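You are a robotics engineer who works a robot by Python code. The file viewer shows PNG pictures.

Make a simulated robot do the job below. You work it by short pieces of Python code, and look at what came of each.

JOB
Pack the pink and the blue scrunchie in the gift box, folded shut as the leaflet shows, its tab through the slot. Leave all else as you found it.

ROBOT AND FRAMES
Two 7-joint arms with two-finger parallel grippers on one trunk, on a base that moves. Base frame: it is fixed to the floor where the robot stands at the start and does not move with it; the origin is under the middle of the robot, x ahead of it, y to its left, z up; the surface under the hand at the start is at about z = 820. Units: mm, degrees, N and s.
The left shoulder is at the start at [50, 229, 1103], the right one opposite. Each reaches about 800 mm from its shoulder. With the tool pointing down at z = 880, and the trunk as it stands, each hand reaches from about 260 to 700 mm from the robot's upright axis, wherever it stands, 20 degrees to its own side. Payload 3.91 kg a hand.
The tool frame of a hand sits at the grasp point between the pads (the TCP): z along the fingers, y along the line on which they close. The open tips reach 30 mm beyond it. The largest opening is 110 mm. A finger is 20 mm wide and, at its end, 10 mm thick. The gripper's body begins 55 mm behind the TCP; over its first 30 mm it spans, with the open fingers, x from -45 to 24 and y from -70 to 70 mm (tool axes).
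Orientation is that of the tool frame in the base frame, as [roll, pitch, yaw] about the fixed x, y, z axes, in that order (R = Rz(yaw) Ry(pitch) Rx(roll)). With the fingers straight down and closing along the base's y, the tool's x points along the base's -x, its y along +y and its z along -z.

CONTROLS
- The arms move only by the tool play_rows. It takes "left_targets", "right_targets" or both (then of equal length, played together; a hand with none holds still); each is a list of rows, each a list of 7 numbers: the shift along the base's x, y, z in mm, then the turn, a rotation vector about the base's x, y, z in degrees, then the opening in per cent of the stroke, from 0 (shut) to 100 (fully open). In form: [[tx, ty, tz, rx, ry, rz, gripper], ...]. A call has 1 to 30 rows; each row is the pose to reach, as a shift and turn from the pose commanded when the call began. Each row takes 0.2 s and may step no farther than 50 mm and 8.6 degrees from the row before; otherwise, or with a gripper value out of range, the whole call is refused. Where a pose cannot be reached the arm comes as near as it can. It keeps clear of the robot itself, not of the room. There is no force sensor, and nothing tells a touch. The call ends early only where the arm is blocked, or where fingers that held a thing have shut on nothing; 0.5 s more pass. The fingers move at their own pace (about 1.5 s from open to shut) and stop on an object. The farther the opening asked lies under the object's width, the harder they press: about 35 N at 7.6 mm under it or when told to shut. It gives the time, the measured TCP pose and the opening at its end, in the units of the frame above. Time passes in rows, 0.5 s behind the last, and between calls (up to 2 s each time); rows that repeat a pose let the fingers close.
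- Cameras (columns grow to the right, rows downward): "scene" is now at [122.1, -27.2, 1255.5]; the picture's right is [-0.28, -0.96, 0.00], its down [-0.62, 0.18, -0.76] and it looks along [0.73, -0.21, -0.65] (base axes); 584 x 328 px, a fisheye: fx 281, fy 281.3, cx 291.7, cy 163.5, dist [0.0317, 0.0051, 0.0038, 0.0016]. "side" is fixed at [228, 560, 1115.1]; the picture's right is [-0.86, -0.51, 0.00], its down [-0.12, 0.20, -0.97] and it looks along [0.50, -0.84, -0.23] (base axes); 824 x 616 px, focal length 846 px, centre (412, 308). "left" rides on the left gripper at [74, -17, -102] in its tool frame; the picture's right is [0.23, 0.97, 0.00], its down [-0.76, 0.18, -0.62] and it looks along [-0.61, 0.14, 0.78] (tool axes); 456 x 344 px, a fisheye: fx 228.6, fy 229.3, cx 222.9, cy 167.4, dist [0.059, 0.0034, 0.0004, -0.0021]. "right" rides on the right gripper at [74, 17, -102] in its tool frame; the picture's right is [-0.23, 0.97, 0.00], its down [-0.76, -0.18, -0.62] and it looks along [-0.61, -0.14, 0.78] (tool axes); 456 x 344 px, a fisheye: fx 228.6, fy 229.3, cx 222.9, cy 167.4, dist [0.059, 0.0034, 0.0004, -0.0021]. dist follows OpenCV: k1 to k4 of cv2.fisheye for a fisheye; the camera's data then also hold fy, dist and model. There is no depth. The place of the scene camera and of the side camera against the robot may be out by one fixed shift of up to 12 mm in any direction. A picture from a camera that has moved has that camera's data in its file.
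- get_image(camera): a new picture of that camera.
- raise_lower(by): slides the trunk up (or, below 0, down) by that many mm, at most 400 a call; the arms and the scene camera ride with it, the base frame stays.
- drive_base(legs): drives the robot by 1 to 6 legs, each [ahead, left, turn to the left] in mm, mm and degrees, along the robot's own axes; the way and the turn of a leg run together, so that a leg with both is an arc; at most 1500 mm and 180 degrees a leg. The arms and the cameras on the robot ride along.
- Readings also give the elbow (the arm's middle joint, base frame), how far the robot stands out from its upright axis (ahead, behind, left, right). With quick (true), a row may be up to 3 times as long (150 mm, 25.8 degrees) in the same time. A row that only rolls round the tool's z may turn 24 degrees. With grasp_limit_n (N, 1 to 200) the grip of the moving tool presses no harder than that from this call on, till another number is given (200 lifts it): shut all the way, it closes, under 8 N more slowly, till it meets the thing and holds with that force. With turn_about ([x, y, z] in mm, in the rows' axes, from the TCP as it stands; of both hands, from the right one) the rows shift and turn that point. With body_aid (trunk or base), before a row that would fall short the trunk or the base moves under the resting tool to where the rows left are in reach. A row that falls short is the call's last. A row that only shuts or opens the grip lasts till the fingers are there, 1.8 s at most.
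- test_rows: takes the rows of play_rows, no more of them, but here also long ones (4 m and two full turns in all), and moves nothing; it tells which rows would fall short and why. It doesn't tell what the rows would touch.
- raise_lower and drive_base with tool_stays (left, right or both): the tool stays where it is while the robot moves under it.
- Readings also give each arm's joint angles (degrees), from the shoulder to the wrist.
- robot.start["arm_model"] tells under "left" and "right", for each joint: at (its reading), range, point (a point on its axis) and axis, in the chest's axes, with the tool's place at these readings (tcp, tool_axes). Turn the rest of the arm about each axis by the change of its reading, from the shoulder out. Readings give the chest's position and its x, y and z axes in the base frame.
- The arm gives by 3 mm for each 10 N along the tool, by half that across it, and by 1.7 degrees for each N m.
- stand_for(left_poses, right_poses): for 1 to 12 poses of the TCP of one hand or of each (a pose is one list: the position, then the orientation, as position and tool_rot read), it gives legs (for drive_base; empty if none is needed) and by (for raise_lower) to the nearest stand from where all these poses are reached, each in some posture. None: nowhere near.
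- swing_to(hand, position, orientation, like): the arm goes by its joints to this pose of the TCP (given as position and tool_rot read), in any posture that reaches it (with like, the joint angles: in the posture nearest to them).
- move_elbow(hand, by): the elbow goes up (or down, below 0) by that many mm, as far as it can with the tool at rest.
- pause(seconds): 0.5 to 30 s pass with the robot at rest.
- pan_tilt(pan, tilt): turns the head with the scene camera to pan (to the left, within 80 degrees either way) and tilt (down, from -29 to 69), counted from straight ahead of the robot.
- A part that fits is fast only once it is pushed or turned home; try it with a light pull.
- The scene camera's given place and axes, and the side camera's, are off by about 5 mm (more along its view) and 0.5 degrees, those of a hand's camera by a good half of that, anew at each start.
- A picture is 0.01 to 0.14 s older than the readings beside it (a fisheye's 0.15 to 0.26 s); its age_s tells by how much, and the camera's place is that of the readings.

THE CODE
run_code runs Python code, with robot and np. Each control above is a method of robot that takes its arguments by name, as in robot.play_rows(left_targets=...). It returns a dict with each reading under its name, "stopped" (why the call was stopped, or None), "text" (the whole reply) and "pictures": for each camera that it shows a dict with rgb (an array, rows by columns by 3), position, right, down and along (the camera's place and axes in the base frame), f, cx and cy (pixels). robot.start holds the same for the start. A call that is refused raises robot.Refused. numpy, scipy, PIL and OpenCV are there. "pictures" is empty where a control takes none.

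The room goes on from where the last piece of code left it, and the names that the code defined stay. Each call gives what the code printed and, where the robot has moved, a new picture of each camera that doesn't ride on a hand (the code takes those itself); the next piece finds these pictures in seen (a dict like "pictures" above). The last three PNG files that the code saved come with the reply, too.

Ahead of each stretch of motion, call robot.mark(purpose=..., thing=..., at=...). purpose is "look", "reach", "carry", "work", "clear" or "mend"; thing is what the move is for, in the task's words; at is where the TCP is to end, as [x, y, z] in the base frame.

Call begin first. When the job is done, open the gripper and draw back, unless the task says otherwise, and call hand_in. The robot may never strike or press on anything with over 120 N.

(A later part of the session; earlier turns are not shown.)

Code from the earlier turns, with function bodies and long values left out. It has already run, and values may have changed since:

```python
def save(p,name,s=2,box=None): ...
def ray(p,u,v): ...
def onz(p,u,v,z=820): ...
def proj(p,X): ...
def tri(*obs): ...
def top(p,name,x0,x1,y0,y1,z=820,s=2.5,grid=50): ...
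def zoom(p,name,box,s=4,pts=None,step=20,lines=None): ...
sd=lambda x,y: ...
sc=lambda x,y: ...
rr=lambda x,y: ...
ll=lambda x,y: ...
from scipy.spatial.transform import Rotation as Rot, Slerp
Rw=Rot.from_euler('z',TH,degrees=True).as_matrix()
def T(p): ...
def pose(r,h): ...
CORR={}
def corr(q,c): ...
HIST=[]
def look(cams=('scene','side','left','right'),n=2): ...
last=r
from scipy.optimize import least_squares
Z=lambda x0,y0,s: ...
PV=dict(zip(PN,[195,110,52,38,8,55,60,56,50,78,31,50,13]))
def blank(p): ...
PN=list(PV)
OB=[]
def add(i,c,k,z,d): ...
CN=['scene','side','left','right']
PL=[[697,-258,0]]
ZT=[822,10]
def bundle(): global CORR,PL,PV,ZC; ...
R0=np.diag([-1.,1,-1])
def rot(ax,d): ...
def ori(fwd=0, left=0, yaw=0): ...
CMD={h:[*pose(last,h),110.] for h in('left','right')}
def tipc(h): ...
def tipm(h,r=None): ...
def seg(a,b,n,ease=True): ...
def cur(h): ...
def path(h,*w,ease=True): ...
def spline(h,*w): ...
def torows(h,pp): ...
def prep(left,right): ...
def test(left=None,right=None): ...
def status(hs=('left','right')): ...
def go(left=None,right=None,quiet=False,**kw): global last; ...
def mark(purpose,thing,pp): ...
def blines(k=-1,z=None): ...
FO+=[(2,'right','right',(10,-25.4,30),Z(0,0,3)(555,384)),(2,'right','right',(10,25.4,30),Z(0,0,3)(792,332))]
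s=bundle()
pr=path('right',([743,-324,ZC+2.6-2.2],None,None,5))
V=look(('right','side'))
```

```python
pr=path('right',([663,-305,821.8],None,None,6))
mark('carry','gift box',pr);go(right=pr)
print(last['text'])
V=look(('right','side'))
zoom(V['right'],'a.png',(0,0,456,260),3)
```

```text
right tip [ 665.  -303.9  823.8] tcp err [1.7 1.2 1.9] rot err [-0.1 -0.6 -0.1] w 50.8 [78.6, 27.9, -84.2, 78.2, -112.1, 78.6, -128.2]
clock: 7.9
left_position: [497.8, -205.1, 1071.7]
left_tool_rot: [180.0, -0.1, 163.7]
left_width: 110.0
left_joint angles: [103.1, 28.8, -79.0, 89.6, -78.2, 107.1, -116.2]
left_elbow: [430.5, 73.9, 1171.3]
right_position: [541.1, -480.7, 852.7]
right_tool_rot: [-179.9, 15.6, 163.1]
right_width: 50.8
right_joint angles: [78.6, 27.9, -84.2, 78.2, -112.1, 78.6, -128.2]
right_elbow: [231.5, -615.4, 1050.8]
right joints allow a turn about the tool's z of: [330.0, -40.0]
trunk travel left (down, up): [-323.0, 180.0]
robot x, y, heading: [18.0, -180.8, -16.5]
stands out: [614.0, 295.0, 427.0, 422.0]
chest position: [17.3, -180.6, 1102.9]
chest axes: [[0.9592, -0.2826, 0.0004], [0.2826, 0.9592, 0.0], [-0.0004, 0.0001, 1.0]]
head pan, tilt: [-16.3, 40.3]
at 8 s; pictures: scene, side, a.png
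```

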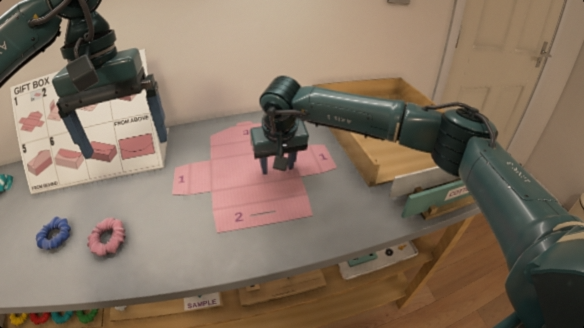

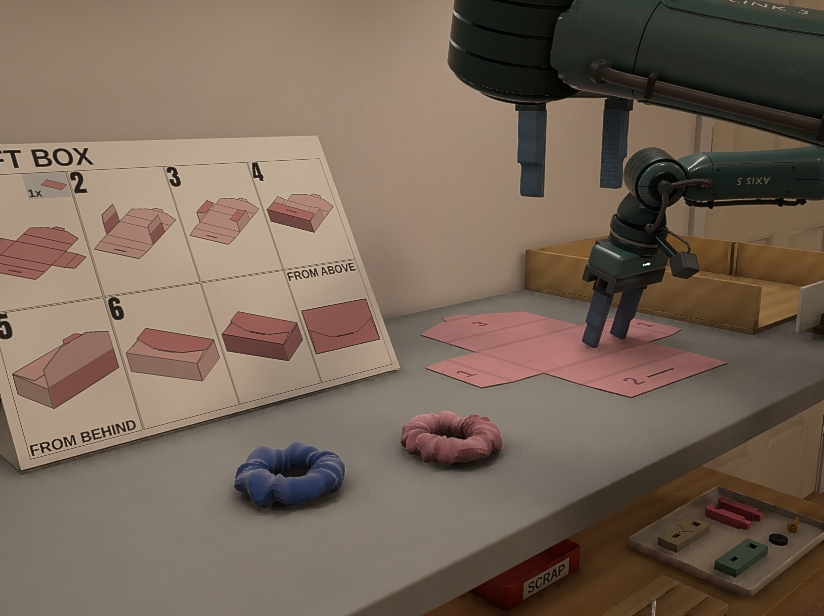

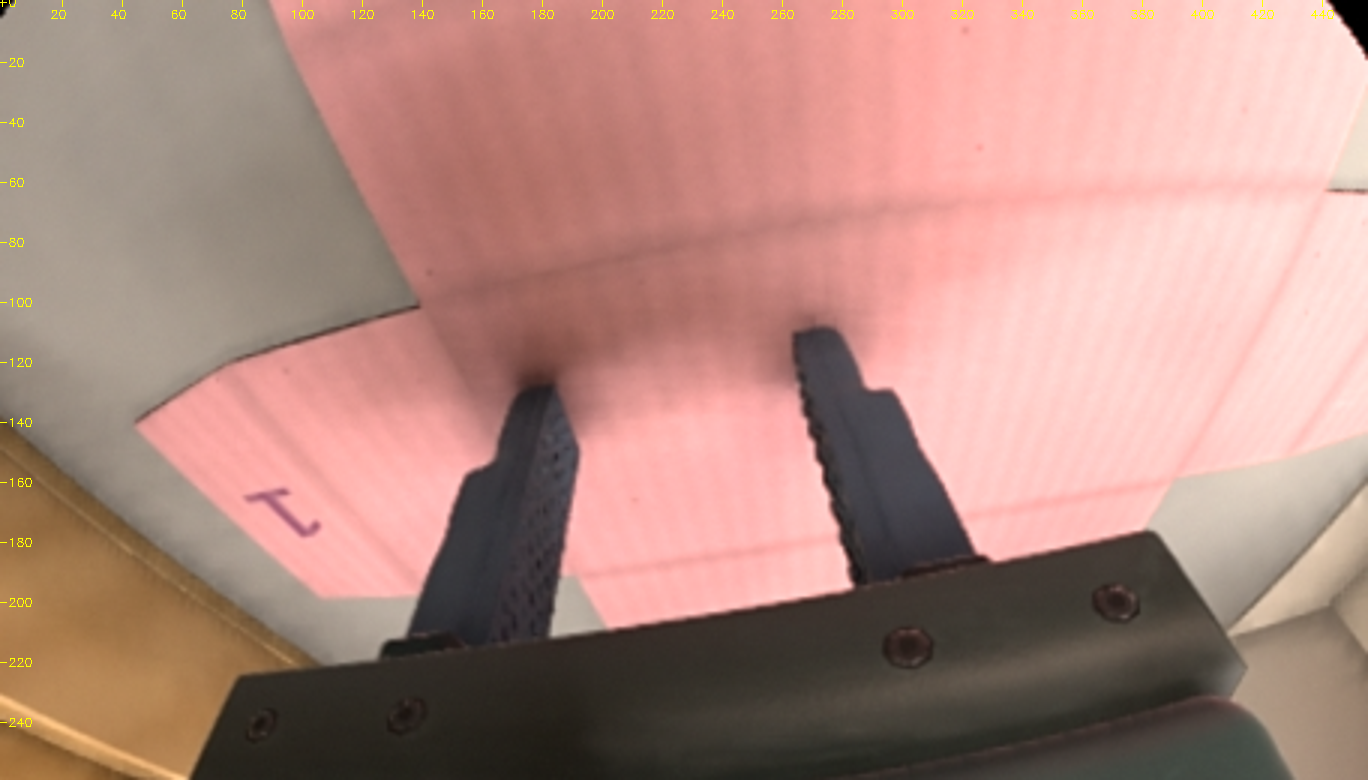

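```python
pr=path('right',([482,-265,821.0],None,None,12))
pr=[(np.r_[p[:2],821.0],M,g) for p,M,g in pr]
pl=path('left',([505,-55,850],ori(0,-0.8),110,13))
test(left=pl,right=pr)
mark('carry','gift box',pr);go(left=pl,right=pr)
V=look()
zoom(V['right'],'a.png',(0,0,456,260),3)
zoom(V['left'],'b.png',(0,0,456,260),3)
zoom(V['scene'],'c.png',(130,150,360,328),6,step=10)
```

```text
every row is in reach
left tip [502.1 -57.9 849. ] tcp err [-3.  -2.9 -1. ] rot err [-0.1 -0.2 -0.1] w 110.0 [86.7, 34.6, -92.3, 105.3, -93.7, 85.7, -109.6]
right tip [ 485.1 -264.4  824.9] tcp err [2.7 0.6 3.8] rot err [ 0.1 -0.6 -0.3] w 50.8 [74.9, 36.0, -87.2, 120.2, -119.1, 89.2, -95.6]
at 11 s; pictures: scene, side, a.png, b.png, c.png
```

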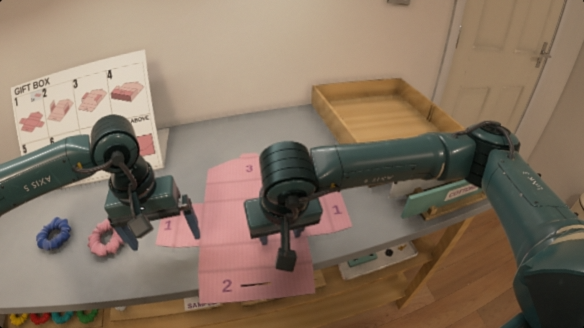

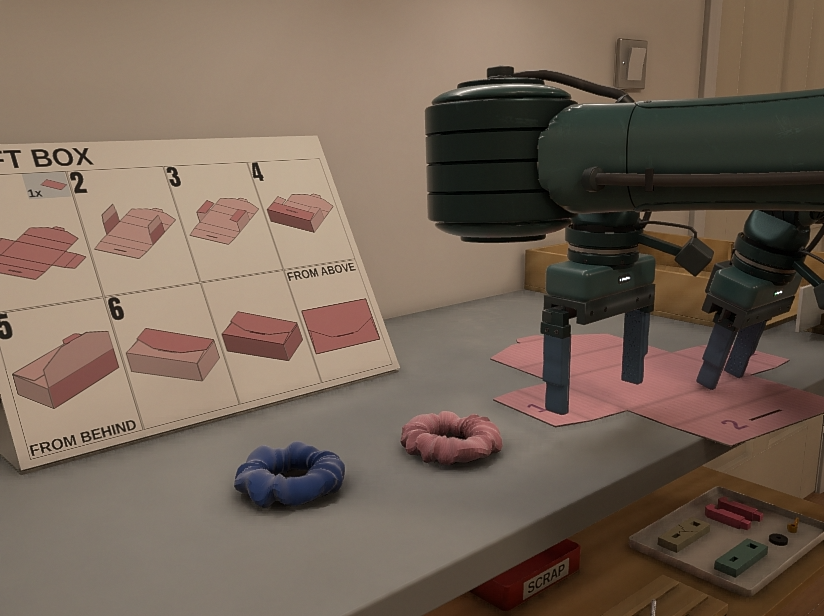

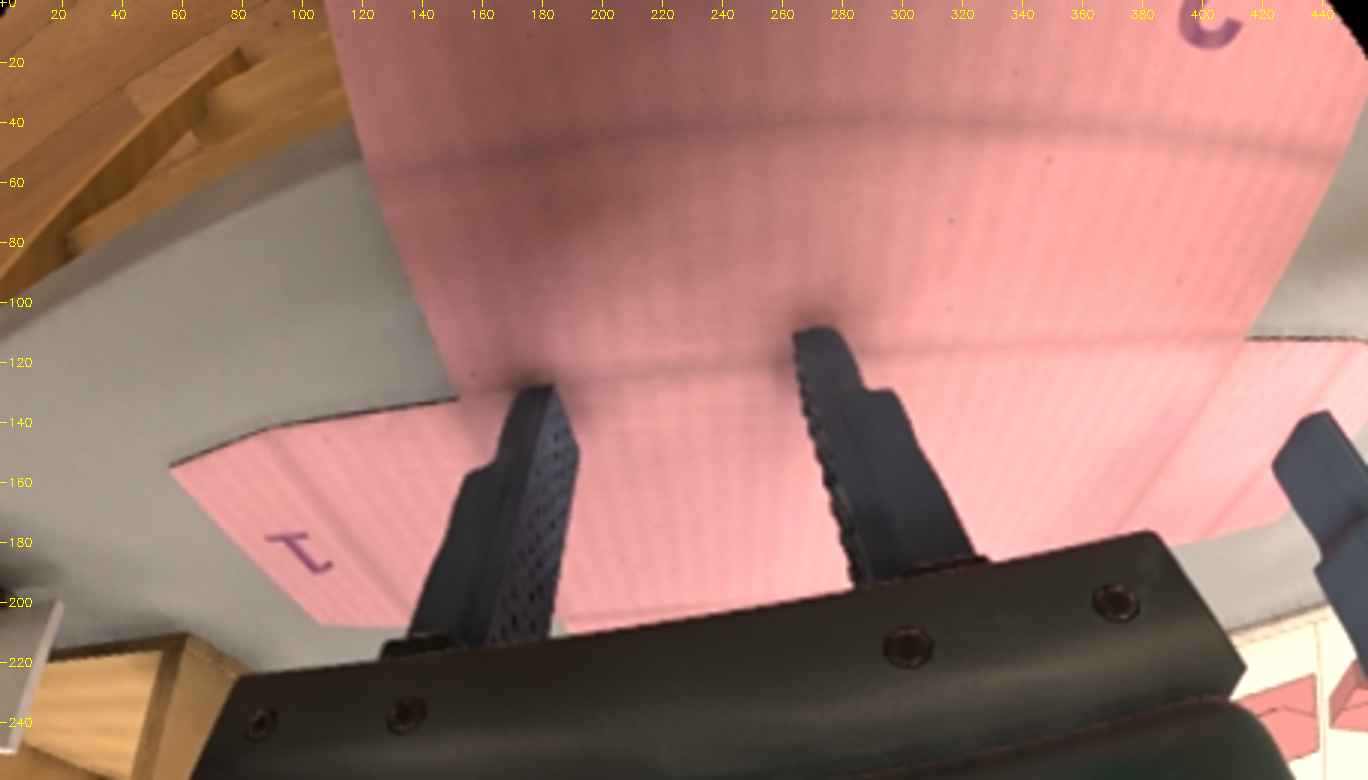

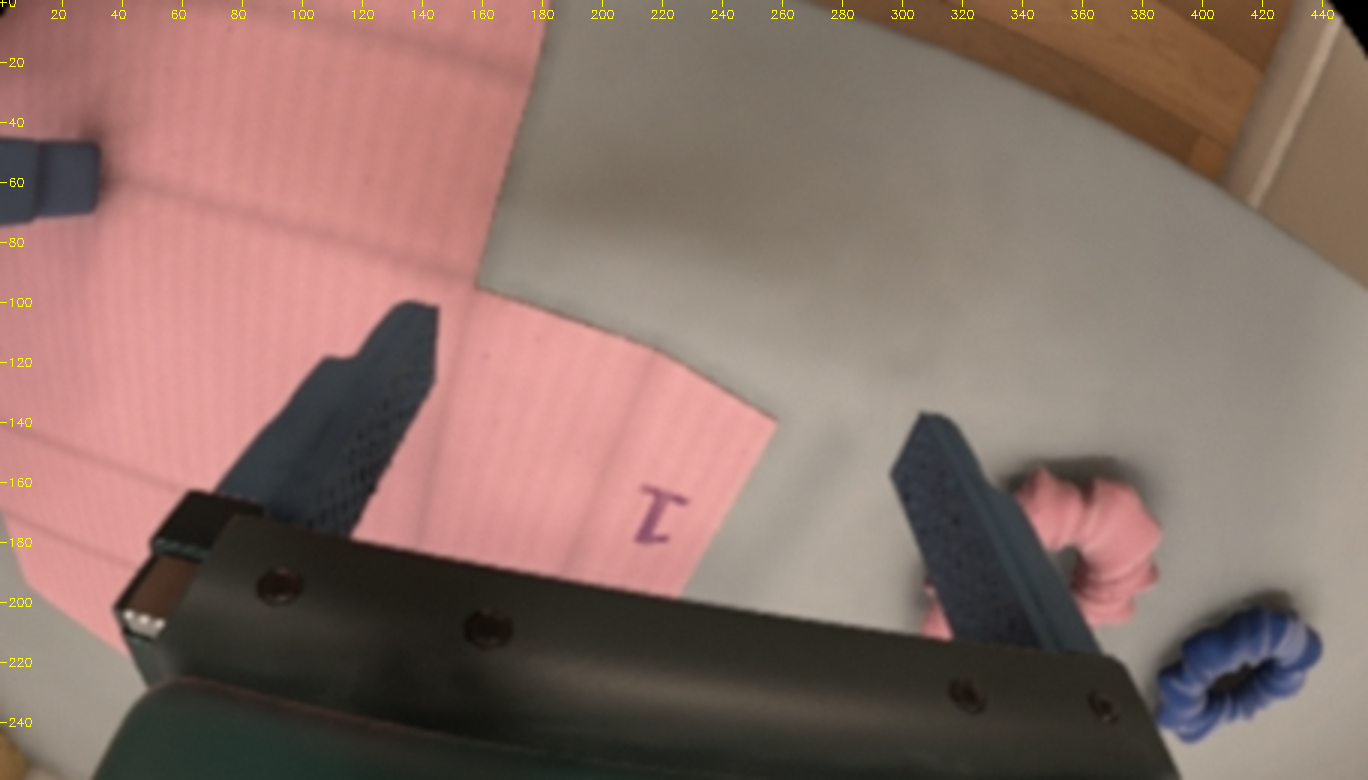

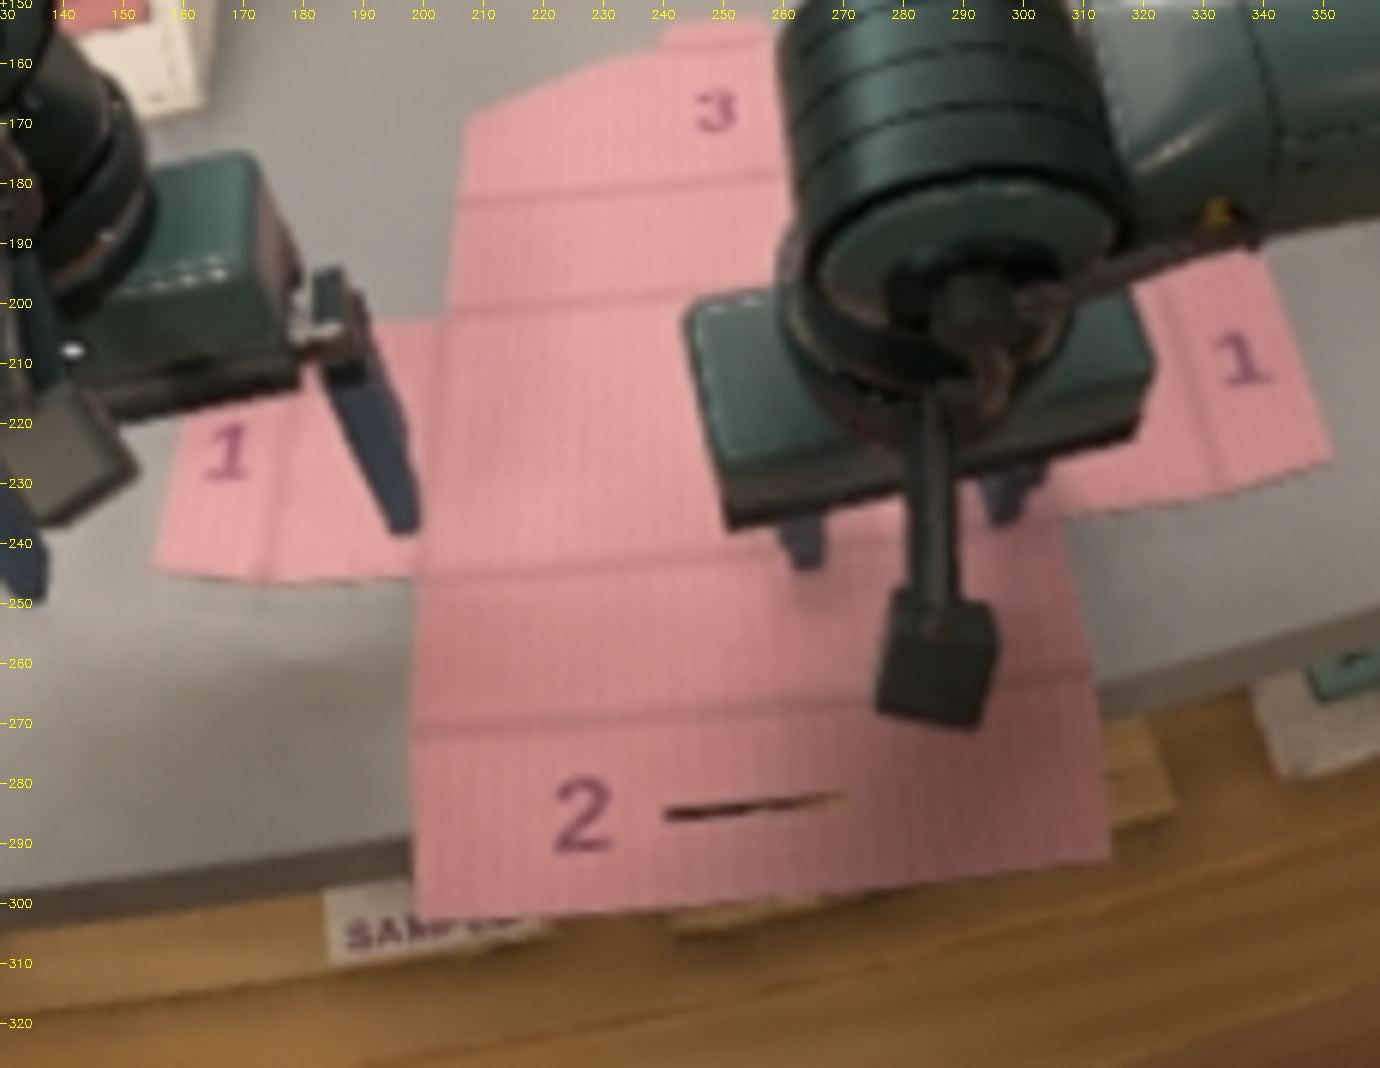

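```python
i=len(HIST)-1;print(i)
PL.append([478,-205,-5])
add(i,'right',1,Z(0,0,3),dict(B_fr=(458,399),Rw_f=(268,429),Rf_f=(169,466),Rf_b=(319,624),B_fl=(1245,339),Fw_l=(1342,162),Fw_r=(373,185)))
add(i,'left',1,Z(0,0,3),dict(B_fl=(475,287),Lw_f=(656,348),Lf_f=(778,420),Fw_l=(534,84),Lid_l=(26,583)))
add(i,'scene',1,Z(130,150,6),dict(F_l=(417,914),F_r=(1111,856),Fw_l=(410,734),Fw_r=(1095,668),B_fl=(421,576),B_fr=(1062,516),Lf_f=(153,566),Lw_f=(264,581),B_bl=(440,319),Bw_l=(456,207),Lid_l=(468,115),Rw_f=(1221,495),Rf_f=(1334,457)))
ZT=[821.8,0.6]
def bundle():
    global CORR,PV,PL,ZC,NU
    keys=sorted({(i,c) for i,c,*_ in OB if c!='side'});nk=len(keys)
    def unpack(x):
        global CORR
        CORR={c:x[6*i:6*i+6] for i,c in enumerate(CN)}
        return dict(zip(PN,x[24:24+len(PN)])),x[24+len(PN)],x[25+len(PN):-3*nk].reshape(-1,3),dict(zip(keys,x[-3*nk:].reshape(-1,3)))
    def res(x):
        p,z,pl,nu=unpack(x);B=blank(p);e=[];C={}
        for i,c,k,n,uv in OB:
            if (i,c) not in C:C[i,c]=corr(HIST[i][c],c)
            a,b=B[n];t=np.radians(pl[k][2])
            X=np.array([pl[k][0]+a*np.cos(t)-b*np.sin(t),pl[k][1]+a*np.sin(t)+b*np.cos(t),z])-nu.get((i,c),0)
            e+=list((proj(C[i,c],X)-uv)/0.5)
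        for i,c,h,tp,uv in FO:
            o,M=pose(HIST[i]['r'],h);e+=list((proj(corr(HIST[i][c],c),o+M@np.array(tp))-uv)/1.5)
        for c in CN:
            e+=list(CORR[c]/(np.array([6,6,8,.5,.5,.5]) if c in('scene','side') else np.array([2.5,2.5,3,.3,.3,.3])))
        e+=[(p[k]-PV[k])/20 for k in PN]+[(z-ZT[0])/ZT[1]]+list(x[-3*nk:]/0.9)
        return np.array(e)
    x0=np.r_[np.concatenate([CORR.get(c,np.zeros(6)) for c in CN]),[PV[k] for k in PN],ZT[0],np.ravel(PL),np.zeros(3*nk)]
    s=least_squares(res,x0,loss='soft_l1');PV,ZC,pl,NU=unpack(s.x);PL=pl.tolist()
    print({k:round(float(v),1) for k,v in PV.items()},ZC,pl.round(1),{c:CORR[c].round(2) for c in CN},{k:v.round(1) for k,v in NU.items()},np.std(s.fun));return s
np.set_printoptions(suppress=True)
s=bundle()
for H in HIST:
    for h in('left','right'):
        if h in H:
            o,M=pose(H['r'],h);print(h,(M.T@(H[h]['position']-o)).round(1),o.round(1),H['r']['chest position'])
V={c:corr(HIST[i][c],c) for c in CN}
_=top(V['scene'],'a.png',330,800,-430,10,z=ZC,s=2.5)
```

```text
5
{'W': 202.5, 'Dp': 110.4, 'Hs': 51.8, 'Fs': 40.1, 'tap': 8.3, 'Hf': 54.7, 'Ff': 60.6, 'Hb': 56.6, 'Ls': 50.8, 'Lc': 78.0, 'sl': 32.5, 'sw': 52.4, 'tl': 13.0, 'ft': 5.9, 'wt': 0.6} 821.2992340619832 [[ 698.2 -264.4   -0.3]
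 [ 488.9 -212.5   -8.3]] {'scene': array([ 7.24, -1.66, -2.42, -0.25,  0.17,  0.19]), 'side': array([ 6.94, -5.43,  2.78, -0.33, -0.06,  0.  ]), 'left': array([-2.08,  1.51, -2.46, -0.  , -0.07, -0.19]), 'right': array([-0.98,  0.83, -1.1 , -0.1 , -0.24,  0.1 ])} {(0, 'left'): array([ 0.2, -0. ,  0.3]), (0, 'right'): array([1.4, 0.3, 1. ]), (0, 'scene'): array([-0.4, -0. , -0.2]), (1, 'left'): array([-0.2, -0.6, -0.4]), (1, 'scene'): array([ 0.4, -0.3, -0. ]), (2, 'right'): array([-1.8,  0.3,  1.1]), (5, 'left'): array([-0.3,  0.1,  6.7]), (5, 'right'): array([ 0.3, -0.2, -1. ]), (5, 'scene'): array([-0. ,  0.1,  0.2])} 14.667606541302082
left [  72.7  -18.  -101.5] [ 414.3  244.9 1072.3] [-0.2, 0.2, 1104.9]
right [  73.6   17.4 -101.8] [ 401.2 -111.4 1023.1] [-0.2, 0.2, 1104.9]
left [  74.6  -17.2 -102.2] [ 537.6  -50.6 1072.5] [19.4, -181.6, 1103.2]
right [  73.3   17.4 -101.5] [ 423.3 -389.1 1024.1] [19.4, -181.6, 1103.2]
left [  74.6  -17.2 -102.2] [ 537.6  -51.1 1072.5] [18.5, -181.9, 1101.4]
right [  73.5   14.7 -100.5] [ 735.7 -323.2  879.1] [18.5, -181.9, 1101.4]
right [  73.5   16.8 -101.4] [ 734.5 -322.5  853.8] [16.9, -180.4, 1103.1]
right [  72.1   16.2 -102.3] [ 656.9 -303.8  852.7] [17.3, -180.6, 1102.9]
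left [  71.4  -15.4 -102. ] [502.  -57.4 879. ] [19.3, -181.5, 1104.1]
right [  73.3   17.  -101.6] [ 477.  -264.4  853.8] [19.3, -181.5, 1104.1]
at 11 s; pictures: a.png
```

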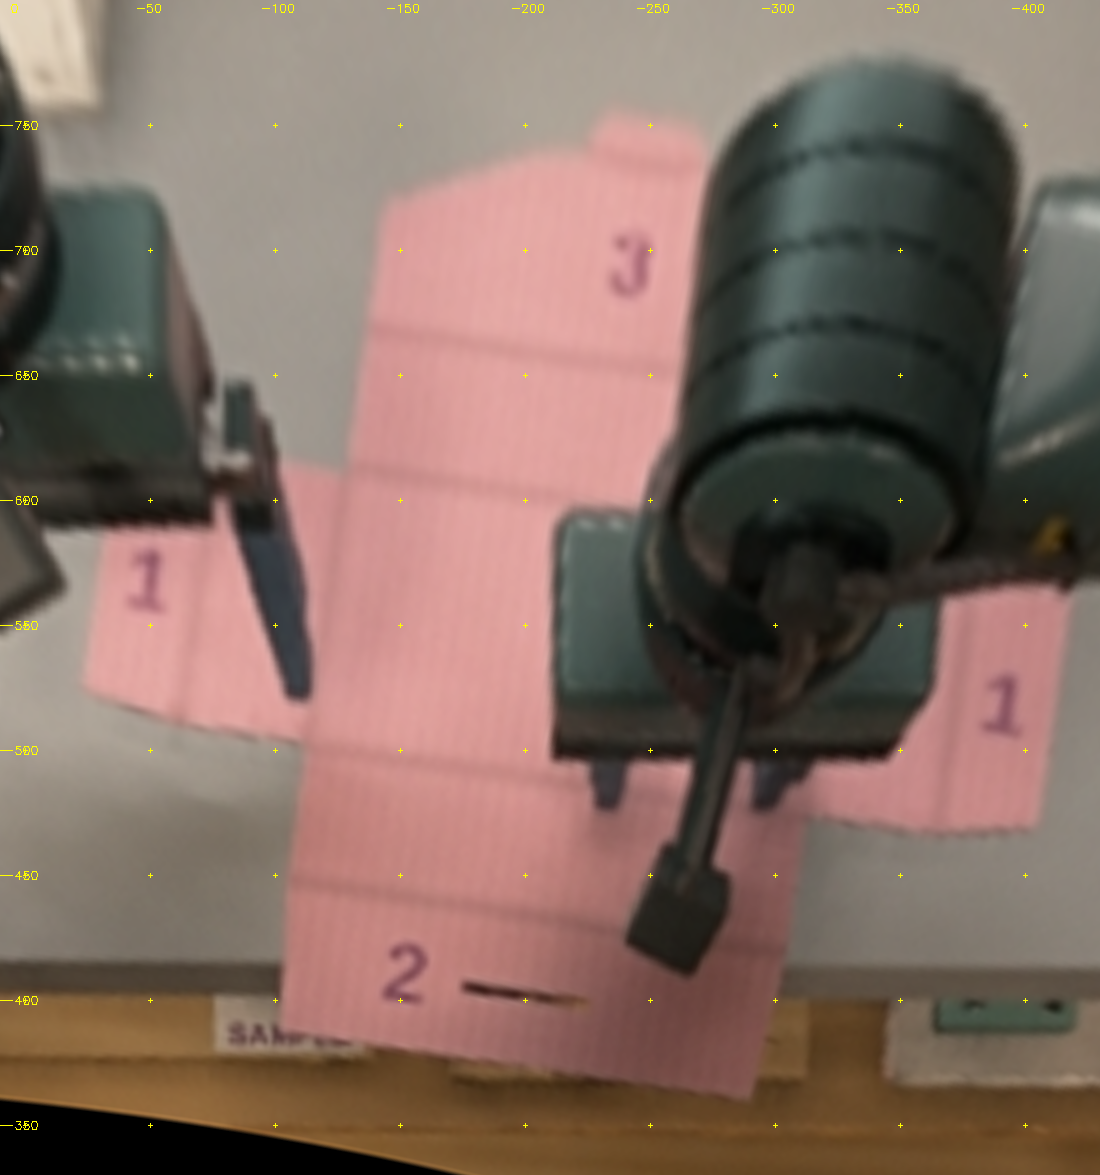

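```python
OB=[(a,b,c,'Lid_r' if (a,b,d)==(5,'left','Lid_l') else d,e) for a,b,c,d,e in OB]
s=bundle()
for o,e in zip(OB,s.fun[:2*len(OB)].reshape(-1,2)):
    if np.abs(e).max()>2.2: print(o[:4],e.round(1))
for H in HIST:
    for h in('left','right'):
        if h in H:
            o,M=pose(H['r'],h);q=H[h];print(h,(M.T@np.stack([q['right'],q['down'],q['along']],1)).T.round(4).ravel())
```

```text
{'W': 202.7, 'Dp': 110.3, 'Hs': 51.6, 'Fs': 40.0, 'tap': 8.3, 'Hf': 54.6, 'Ff': 60.5, 'Hb': 56.6, 'Ls': 50.5, 'Lc': 78.0, 'sl': 32.5, 'sw': 52.4, 'tl': 13.0, 'ft': 6.0, 'wt': 0.6} 821.3474660183746 [[ 697.9 -264.2   -0.3]
 [ 488.6 -212.4   -8.3]] {'scene': array([ 7.3 , -1.75, -2.59, -0.27,  0.16,  0.18]), 'side': array([ 6.77, -5.49,  3.14, -0.34, -0.04, -0.01]), 'left': array([-2.12,  1.79, -2.44,  0.08, -0.06, -0.18]), 'right': array([-1.08,  0.91, -1.34, -0.07, -0.19,  0.1 ])} {(0, 'left'): array([ 0.2, -0.1,  0.3]), (0, 'right'): array([1.3, 0.2, 1.1]), (0, 'scene'): array([-0.4, -0. , -0.2]), (1, 'left'): array([-0.2, -0.5, -0.4]), (1, 'scene'): array([ 0.4, -0.3,  0. ]), (2, 'right'): array([-2. ,  0.3,  0.9]), (5, 'left'): array([-0.2,  0.1,  5.6]), (5, 'right'): array([ 0.2, -0.2, -1.1]), (5, 'scene'): array([-0.1,  0.1,  0.2])} 0.8437164772307738
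(0, 'side', 0, 'B_fr') [-2.6  0.3]
(0, 'side', 0, 'Lw_f') [ 2.6 -0.4]
(0, 'side', 0, 'Rw_f') [ 2.8 -1.3]
(2, 'right', 0, 'Rw_f') [-0.4  2.2]
(2, 'right', 0, 'B_fl') [ 2.2 -0.4]
left [ 0.2263  0.9741 -0.0003 -0.7628  0.177  -0.622  -0.6058  0.1409  0.7831]
right [-0.2239  0.9746  0.0002 -0.7629 -0.1751 -0.6224 -0.6066 -0.1394  0.7828]
left [ 0.2263  0.974   0.0013 -0.7601  0.1774 -0.625  -0.6091  0.1404  0.7805]
right [-0.2273  0.9738 -0.0006 -0.7625 -0.1784 -0.6219 -0.6058 -0.1409  0.7831]
left [ 0.2258  0.9742  0.0014 -0.7602  0.1771 -0.625  -0.6092  0.14    0.7805]
right [-0.2268  0.974  -0.0001 -0.7618 -0.1775 -0.6231 -0.6067 -0.1412  0.7822]
right [-0.2269  0.9739  0.0016 -0.7606 -0.1762 -0.6248 -0.6082 -0.143   0.7808]
right [-0.2258  0.9742 -0.0012 -0.7623 -0.1774 -0.6224 -0.6066 -0.1396  0.7827]
left [ 0.2268  0.974   0.0006 -0.7607  0.1776 -0.6244 -0.6083  0.1412  0.7811]
right [-0.2248  0.9744  0.0007 -0.7624 -0.1754 -0.6228 -0.6068 -0.1406  0.7824]
at 11 s; pictures: none, as the robot has not moved
```

```python
V=look()
print(HIST[-1]['left']['position'],HIST[5]['left']['position'],HIST[-1]['right']['position'],HIST[5]['right']['position'])
print(robot.get_image(camera='left')['text'])
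zoom(V['left'],'b.png',(0,0,456,260),3,pts=blines().values())
def tipk(h,H=None):
    q=(H or HIST[-1])[h];s_=1 if h=='right' else -1
    A=np.array([[-s_*0.2261,0.9741,0],[-0.7618,-s_*0.1770,-0.6232],[-0.6071,-s_*0.1409,0.7820]]).T
    M=Rot.from_matrix(np.stack([q['right'],q['down'],q['along']],1)@A.T).as_matrix()
    return q['position']-M@np.array([73.5,s_*17,-101.7-30]),M
def fpts(h,H=None):
    t,M=tipk(h,H);w=last[h+'_width']/2
    return [t+M@np.array([a,b,0]) for a in(-10,10) for b in(-w,w)]
print(tipk('left')[0],tipk('right')[0])
zoom(V['side'],'a.png',(480,300,824,460),4,pts=fpts('left')+fpts('right')+list(blines().values()))
```

```text
[430.20883712 -71.09012918 981.        ] [430.20883712 -71.09012918 981.        ] [ 379.09253845 -247.07550929  932.        ] [ 379.09253845 -247.07550929  932.        ]
taken
[504.39626888 -56.26334514 849.42290684] [ 485.17215068 -264.38704169  824.83859503]
at 11 s; pictures: b.png, a.png
```

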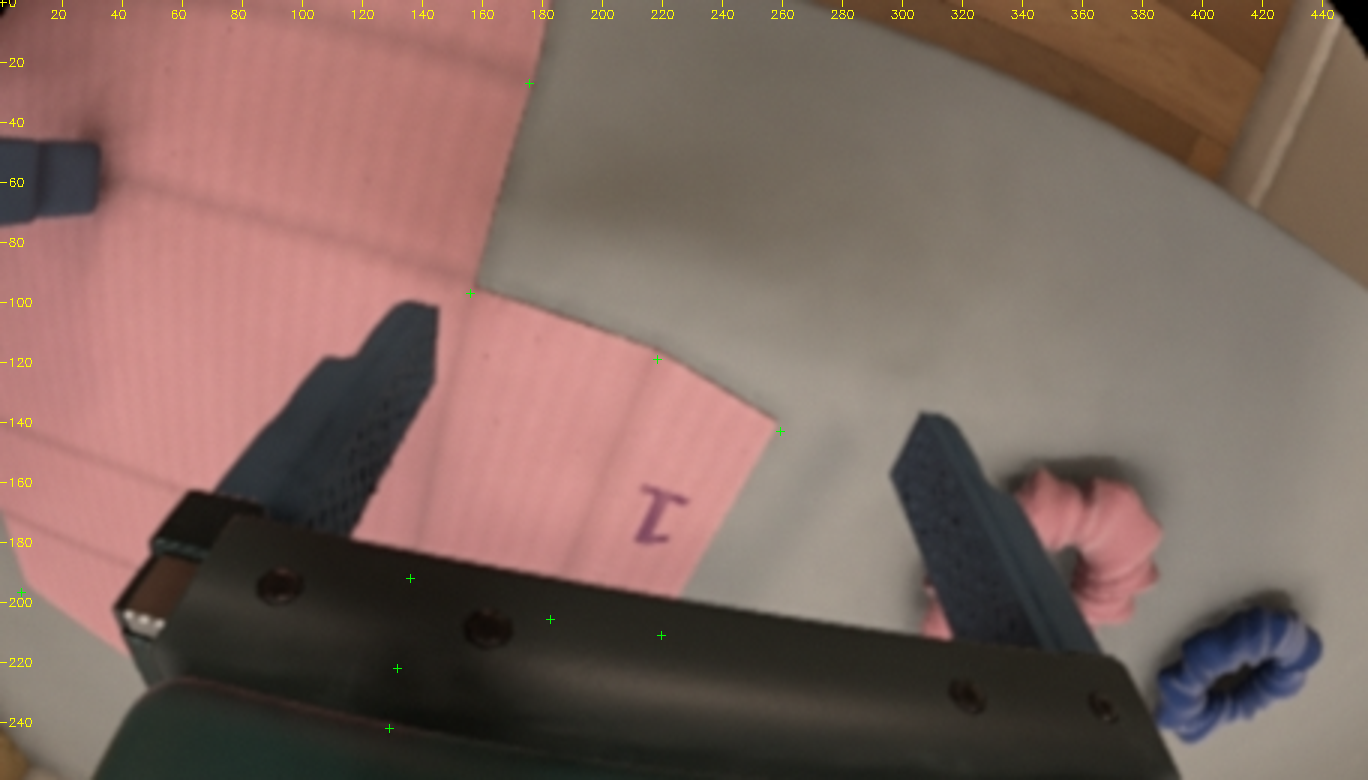

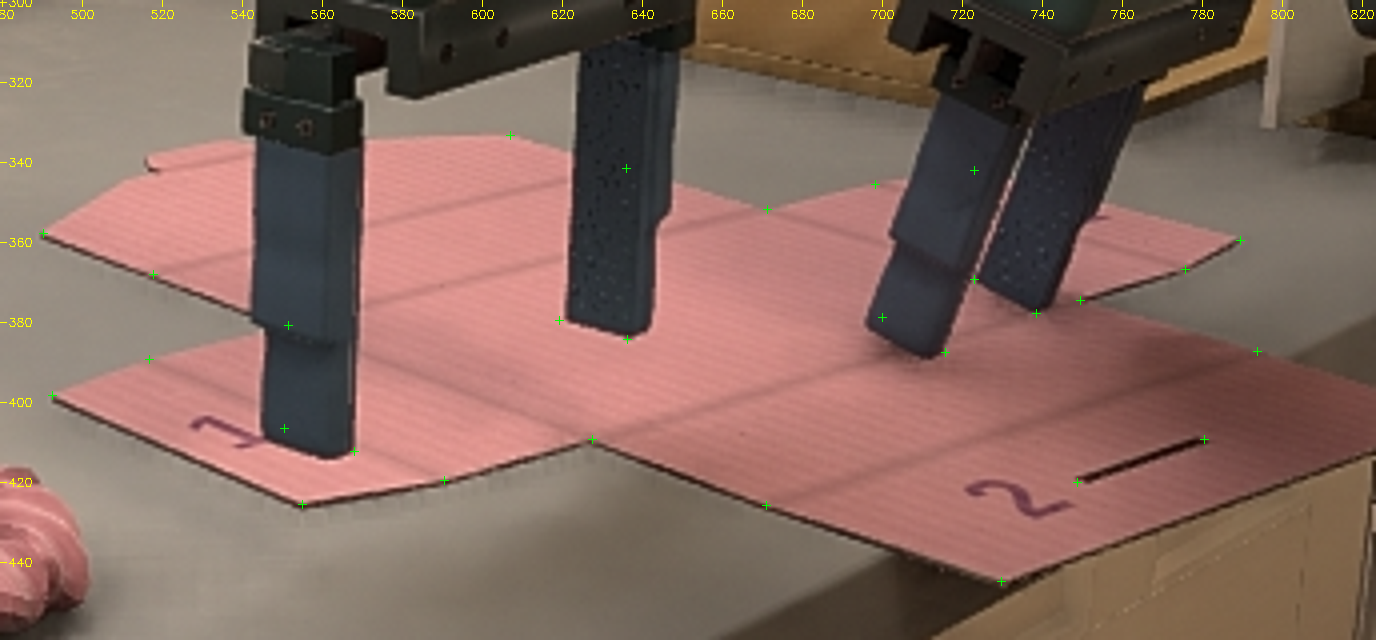

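```python
CMD['left'][0]=CMD['left'][0]+np.array([-0.8,-1.3,-0.6])
ZTAB=820.4
BOX=list(PL[-1])
def bx(a,b,h):
    return np.array([BOX[0],BOX[1],ZTAB])+rot('z',BOX[2])@np.array([a,b,h],float)
def unbx(X): return rot('z',BOX[2]).T@(np.array(X,float)-np.array([BOX[0],BOX[1],ZTAB]))
def bori(fwd=0,left=0,yaw=0): return rot('z',BOX[2])@ori(fwd,left,yaw)
W2=101.3;HS=51.7;FS=40.0;DP=110.6
def sidepose(sg,s,h,tilt,g,a=40):
    # pad edge of the outer finger at s outward of the floor crease, height h; hand leans outward by tilt
    M=bori(0,-sg*tilt);return (bx(a,sg*(W2+s),h)-sg*M[:,1]*g/2,M,g)
q=sidepose(1,96,-1.2,1.7,85)
pl=spline('left',(q[0]+[0,0,14],q[1],85,6),(q[0],None,None,4))
mark('reach','gift box left flap',pl);go(left=pl)
V=look();print(tipk('left')[0],tipc('left'))
zoom(V['left'],'b.png',(180,60,360,220),6,pts=blines().values())
zoom(V['side'],'a.png',(470,340,650,440),8,pts=fpts('left')+list(blines().values()))
```

```text
left tip [549.5 -65.7 821.9] tcp err [-1.1 -0.9  1.5] rot err [ 0.3 -0.1 -0. ] w 86.5 [83.9, 29.1, -93.1, 91.9, -94.8, 82.9, -125.5]
[551.25667184 -64.78159983 822.94938607] [550.4818325  -64.97200257 820.46081537]
at 13 s; pictures: scene, side, b.png, a.png
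```

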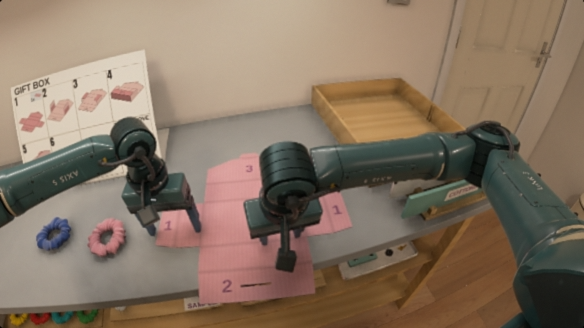

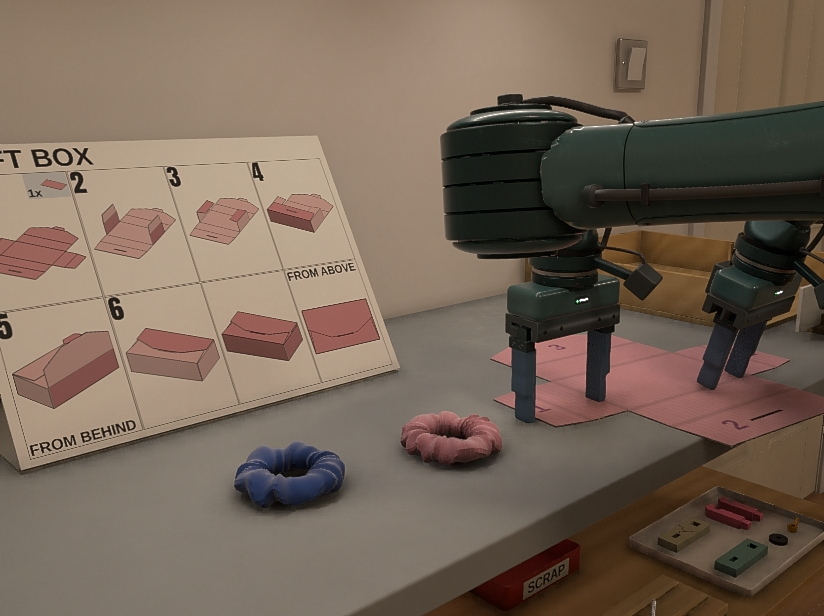

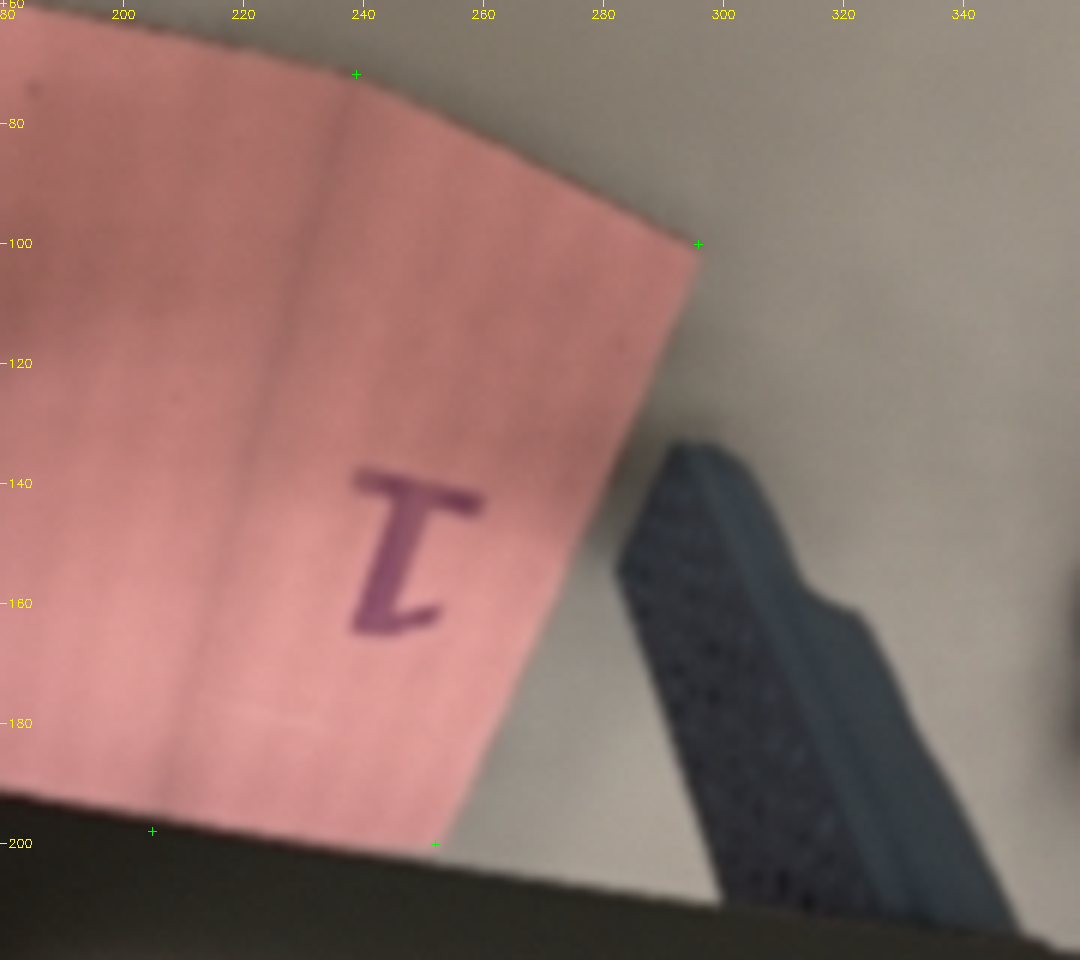

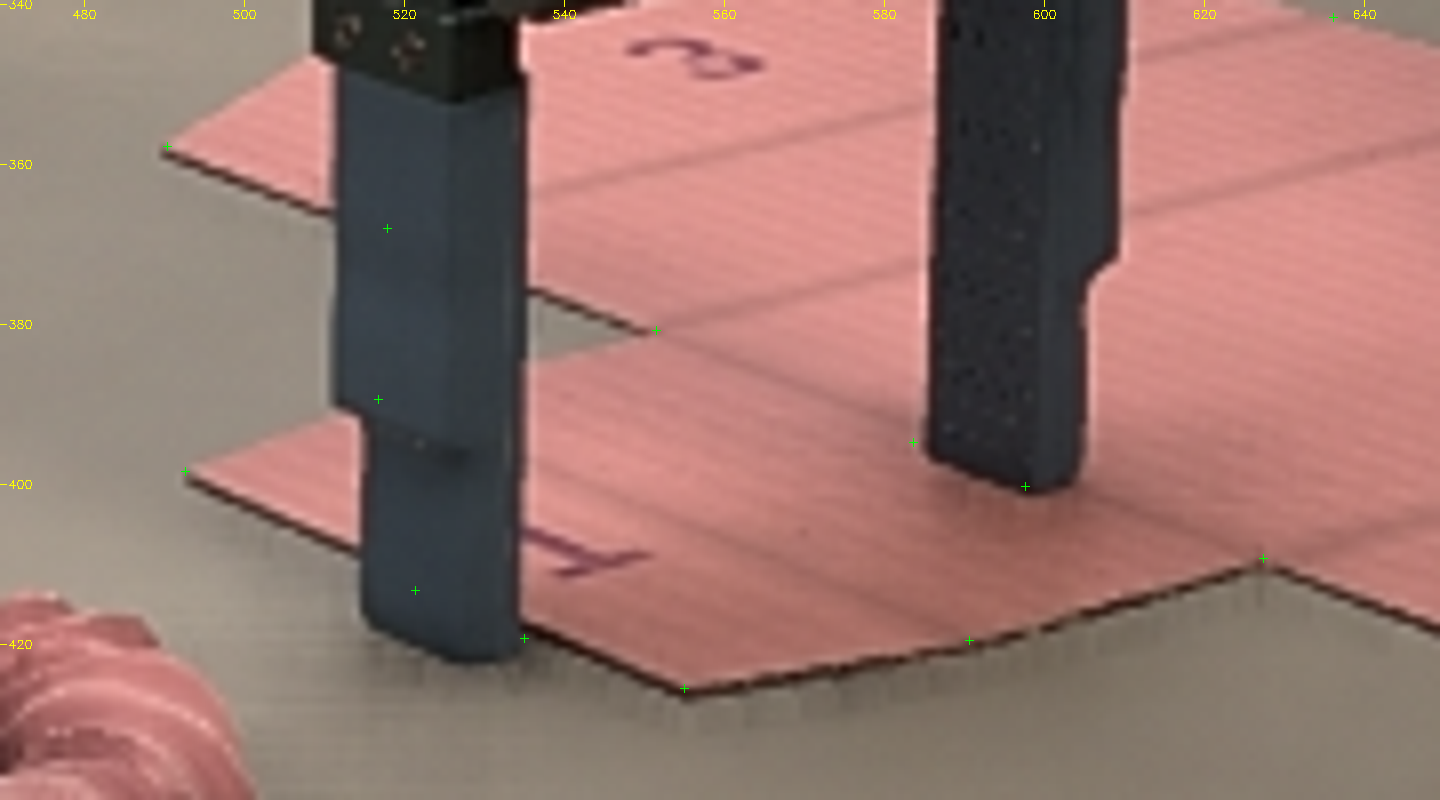

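```python
z_=Z(180,60,6)
print([unbx(onz(V['left'],*z_(*p),z)).round(1) for p,z in(((672,445),820.5),((614,568),820.5),((625,435),821.5),((572,555),821.5))])
def tipsh(th,ph,L1=HS,L2=FS):
    th,ps=np.radians(th),np.radians(th+ph);return L1*np.cos(th)+L2*np.cos(ps),L1*np.sin(th)+L2*np.sin(ps)
def sideline(sg,pts,a=40): return [sidepose(sg,*p,a=a) for p in pts]
def liftpts(e,h0,g=85,tl=1.7):
    pts=[(e+2,h0-1,tl,g),(e-0.8,h0-0.8,tl,g),(e-2.2,h0-0.5,tl,g),(e-2.5,h0+1,tl,g)]
    for th,ph in [(0,5),(0,12),(1,21),(3,30),(7,38),(14,44),(22,47),(30,49),(36,50)]:
        s_,h_=tipsh(th,ph);pts.append((s_+e-91.7-2.4,h_+h0,tl,g))
    return pts
pl=sideline(1,liftpts(91.2,0.3))
mark('work','gift box left wall',pl);go(left=pl)
V=look()
zoom(V['left'],'b.png',(0,0,456,260),3)
zoom(V['side'],'a.png',(470,260,750,440),5)
```

```text
[array([ 32.6, 200. ,   0.1]), array([ 50.8, 199.8,   0.1]), array([ 32.4, 193.7,   1.1]), array([ 49.7, 193.6,   1.1])]
left tip [ 542.2 -117.7  892.5] tcp err [-0.5  1.1  0.3] rot err [-0.2 -0.2  0.1] w 83.8 [90.1, 21.9, -88.6, 90.5, -89.0, 89.8, -120.1]
at 17 s; pictures: scene, side, b.png, a.png
```

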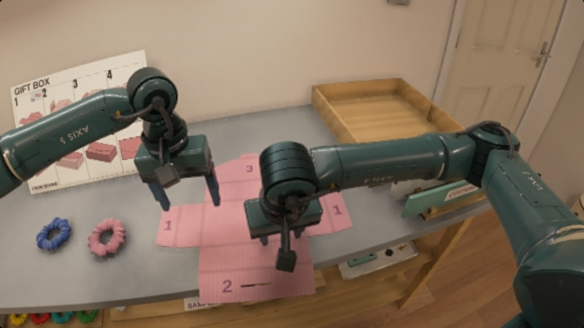

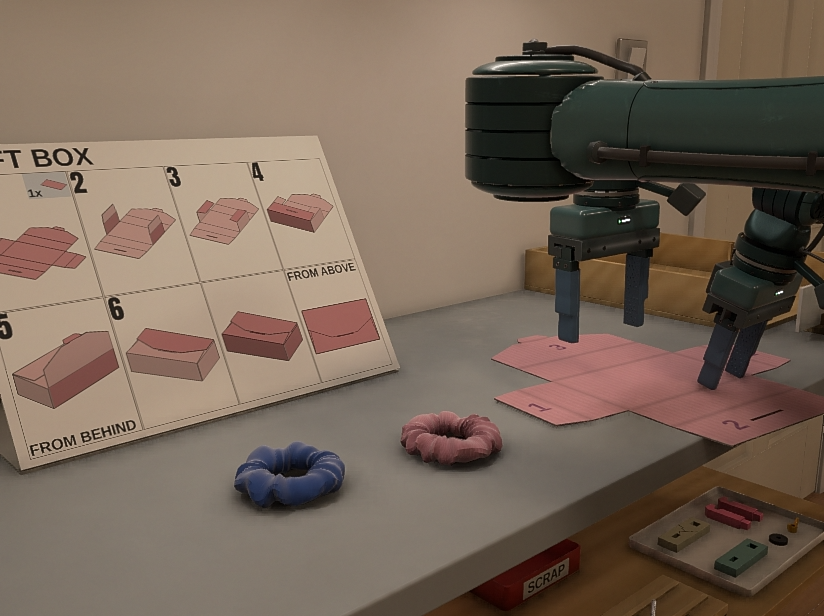

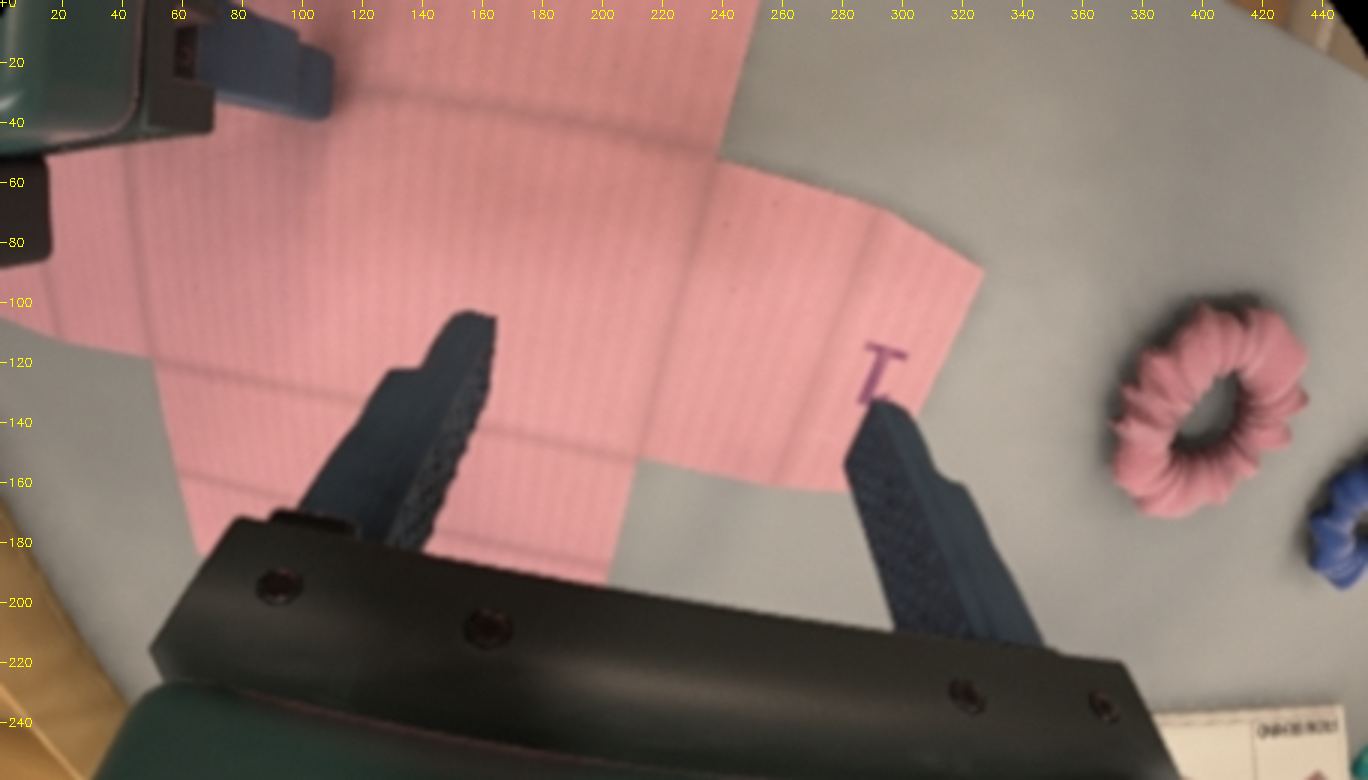

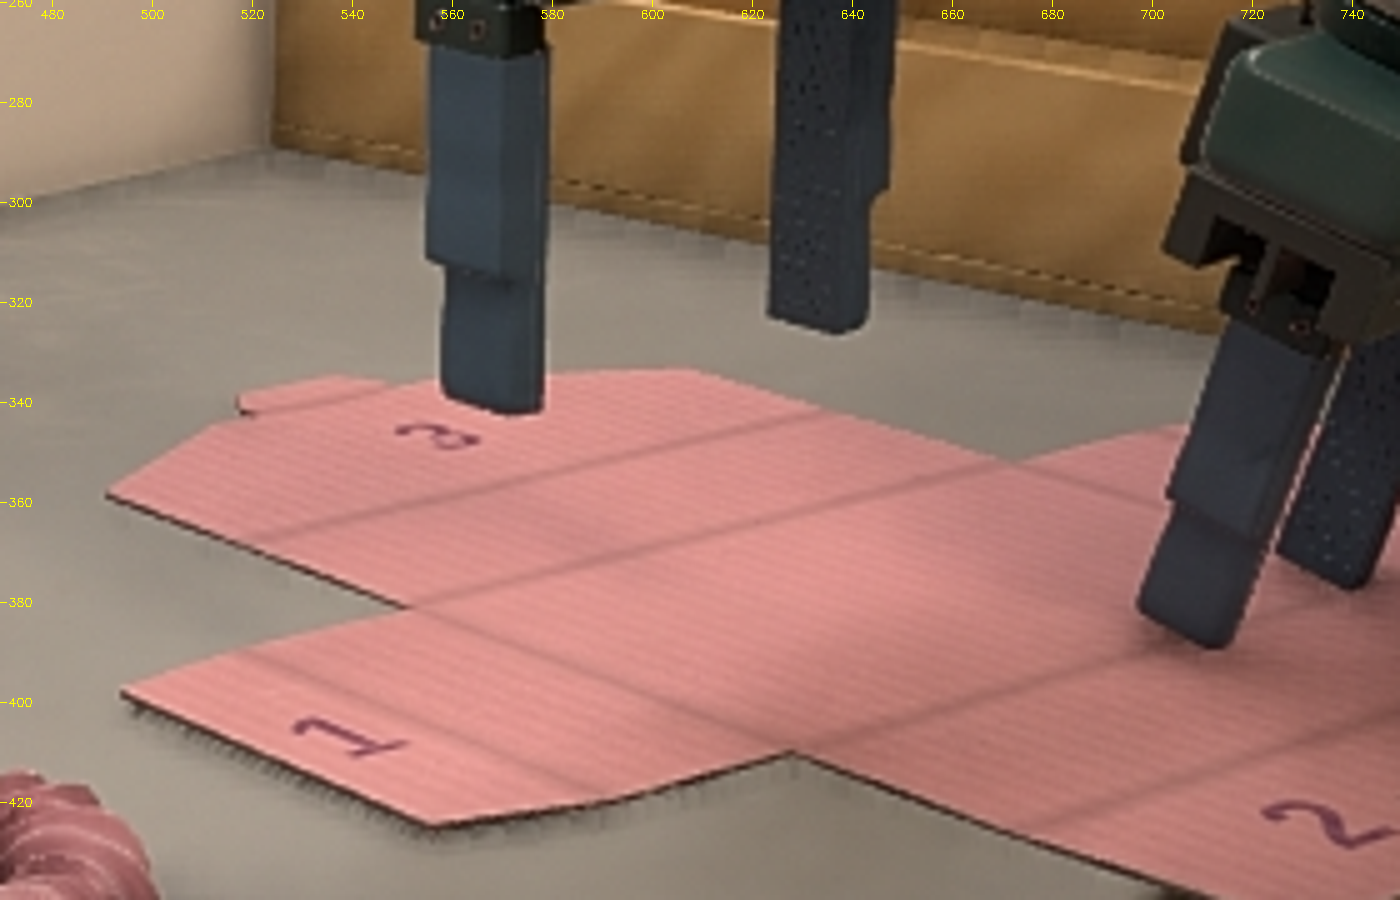

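```python
A=HIST[-2]['side'];B=HIST[-1]['side']
def edge_v(p,u,v0,v1):
    col=p['rgb'][v0:v1,u].astype(float);r_=col[:,0]-col[:,1]*1.08
    r_=np.clip(r_/r_[:2].mean(),0,1);return round(v0+r_.sum()-.5,2)
for nm,us,f in [('flap end',range(497,511),lambda u:399+(u-493)*0.43),('flap end near',range(538,552),lambda u:399+(u-493)*0.43),('flap front',range(560,588),lambda u:425-(u-555)*0.15),('wall front',range(595,622),lambda u:420-(u-591)*0.28),('front wall',range(635,665),lambda u:410+(u-627)*0.36),('lid',range(494,508),lambda u:358+(u-490)*0.38)]:
    print(nm,np.mean([edge_v(B,u,int(f(u))-5,int(f(u))+5)-edge_v(A,u,int(f(u))-5,int(f(u))+5) for u in us]))
a=np.vstack([A['rgb'][380:440,485:645],B['rgb'][380:440,485:645]]);save(a,'a.png',9)
zoom(V['left'],'b.png',(180,20,360,200),6,pts=blines().values())
```

```text
flap end -1.308571428571428
flap end near -1.4385714285714275
flap front -0.8014285714285612
wall front -0.13296296296296414
front wall -0.153666666666669
lid -0.19071428571428278
at 17 s; pictures: a.png, b.png
```

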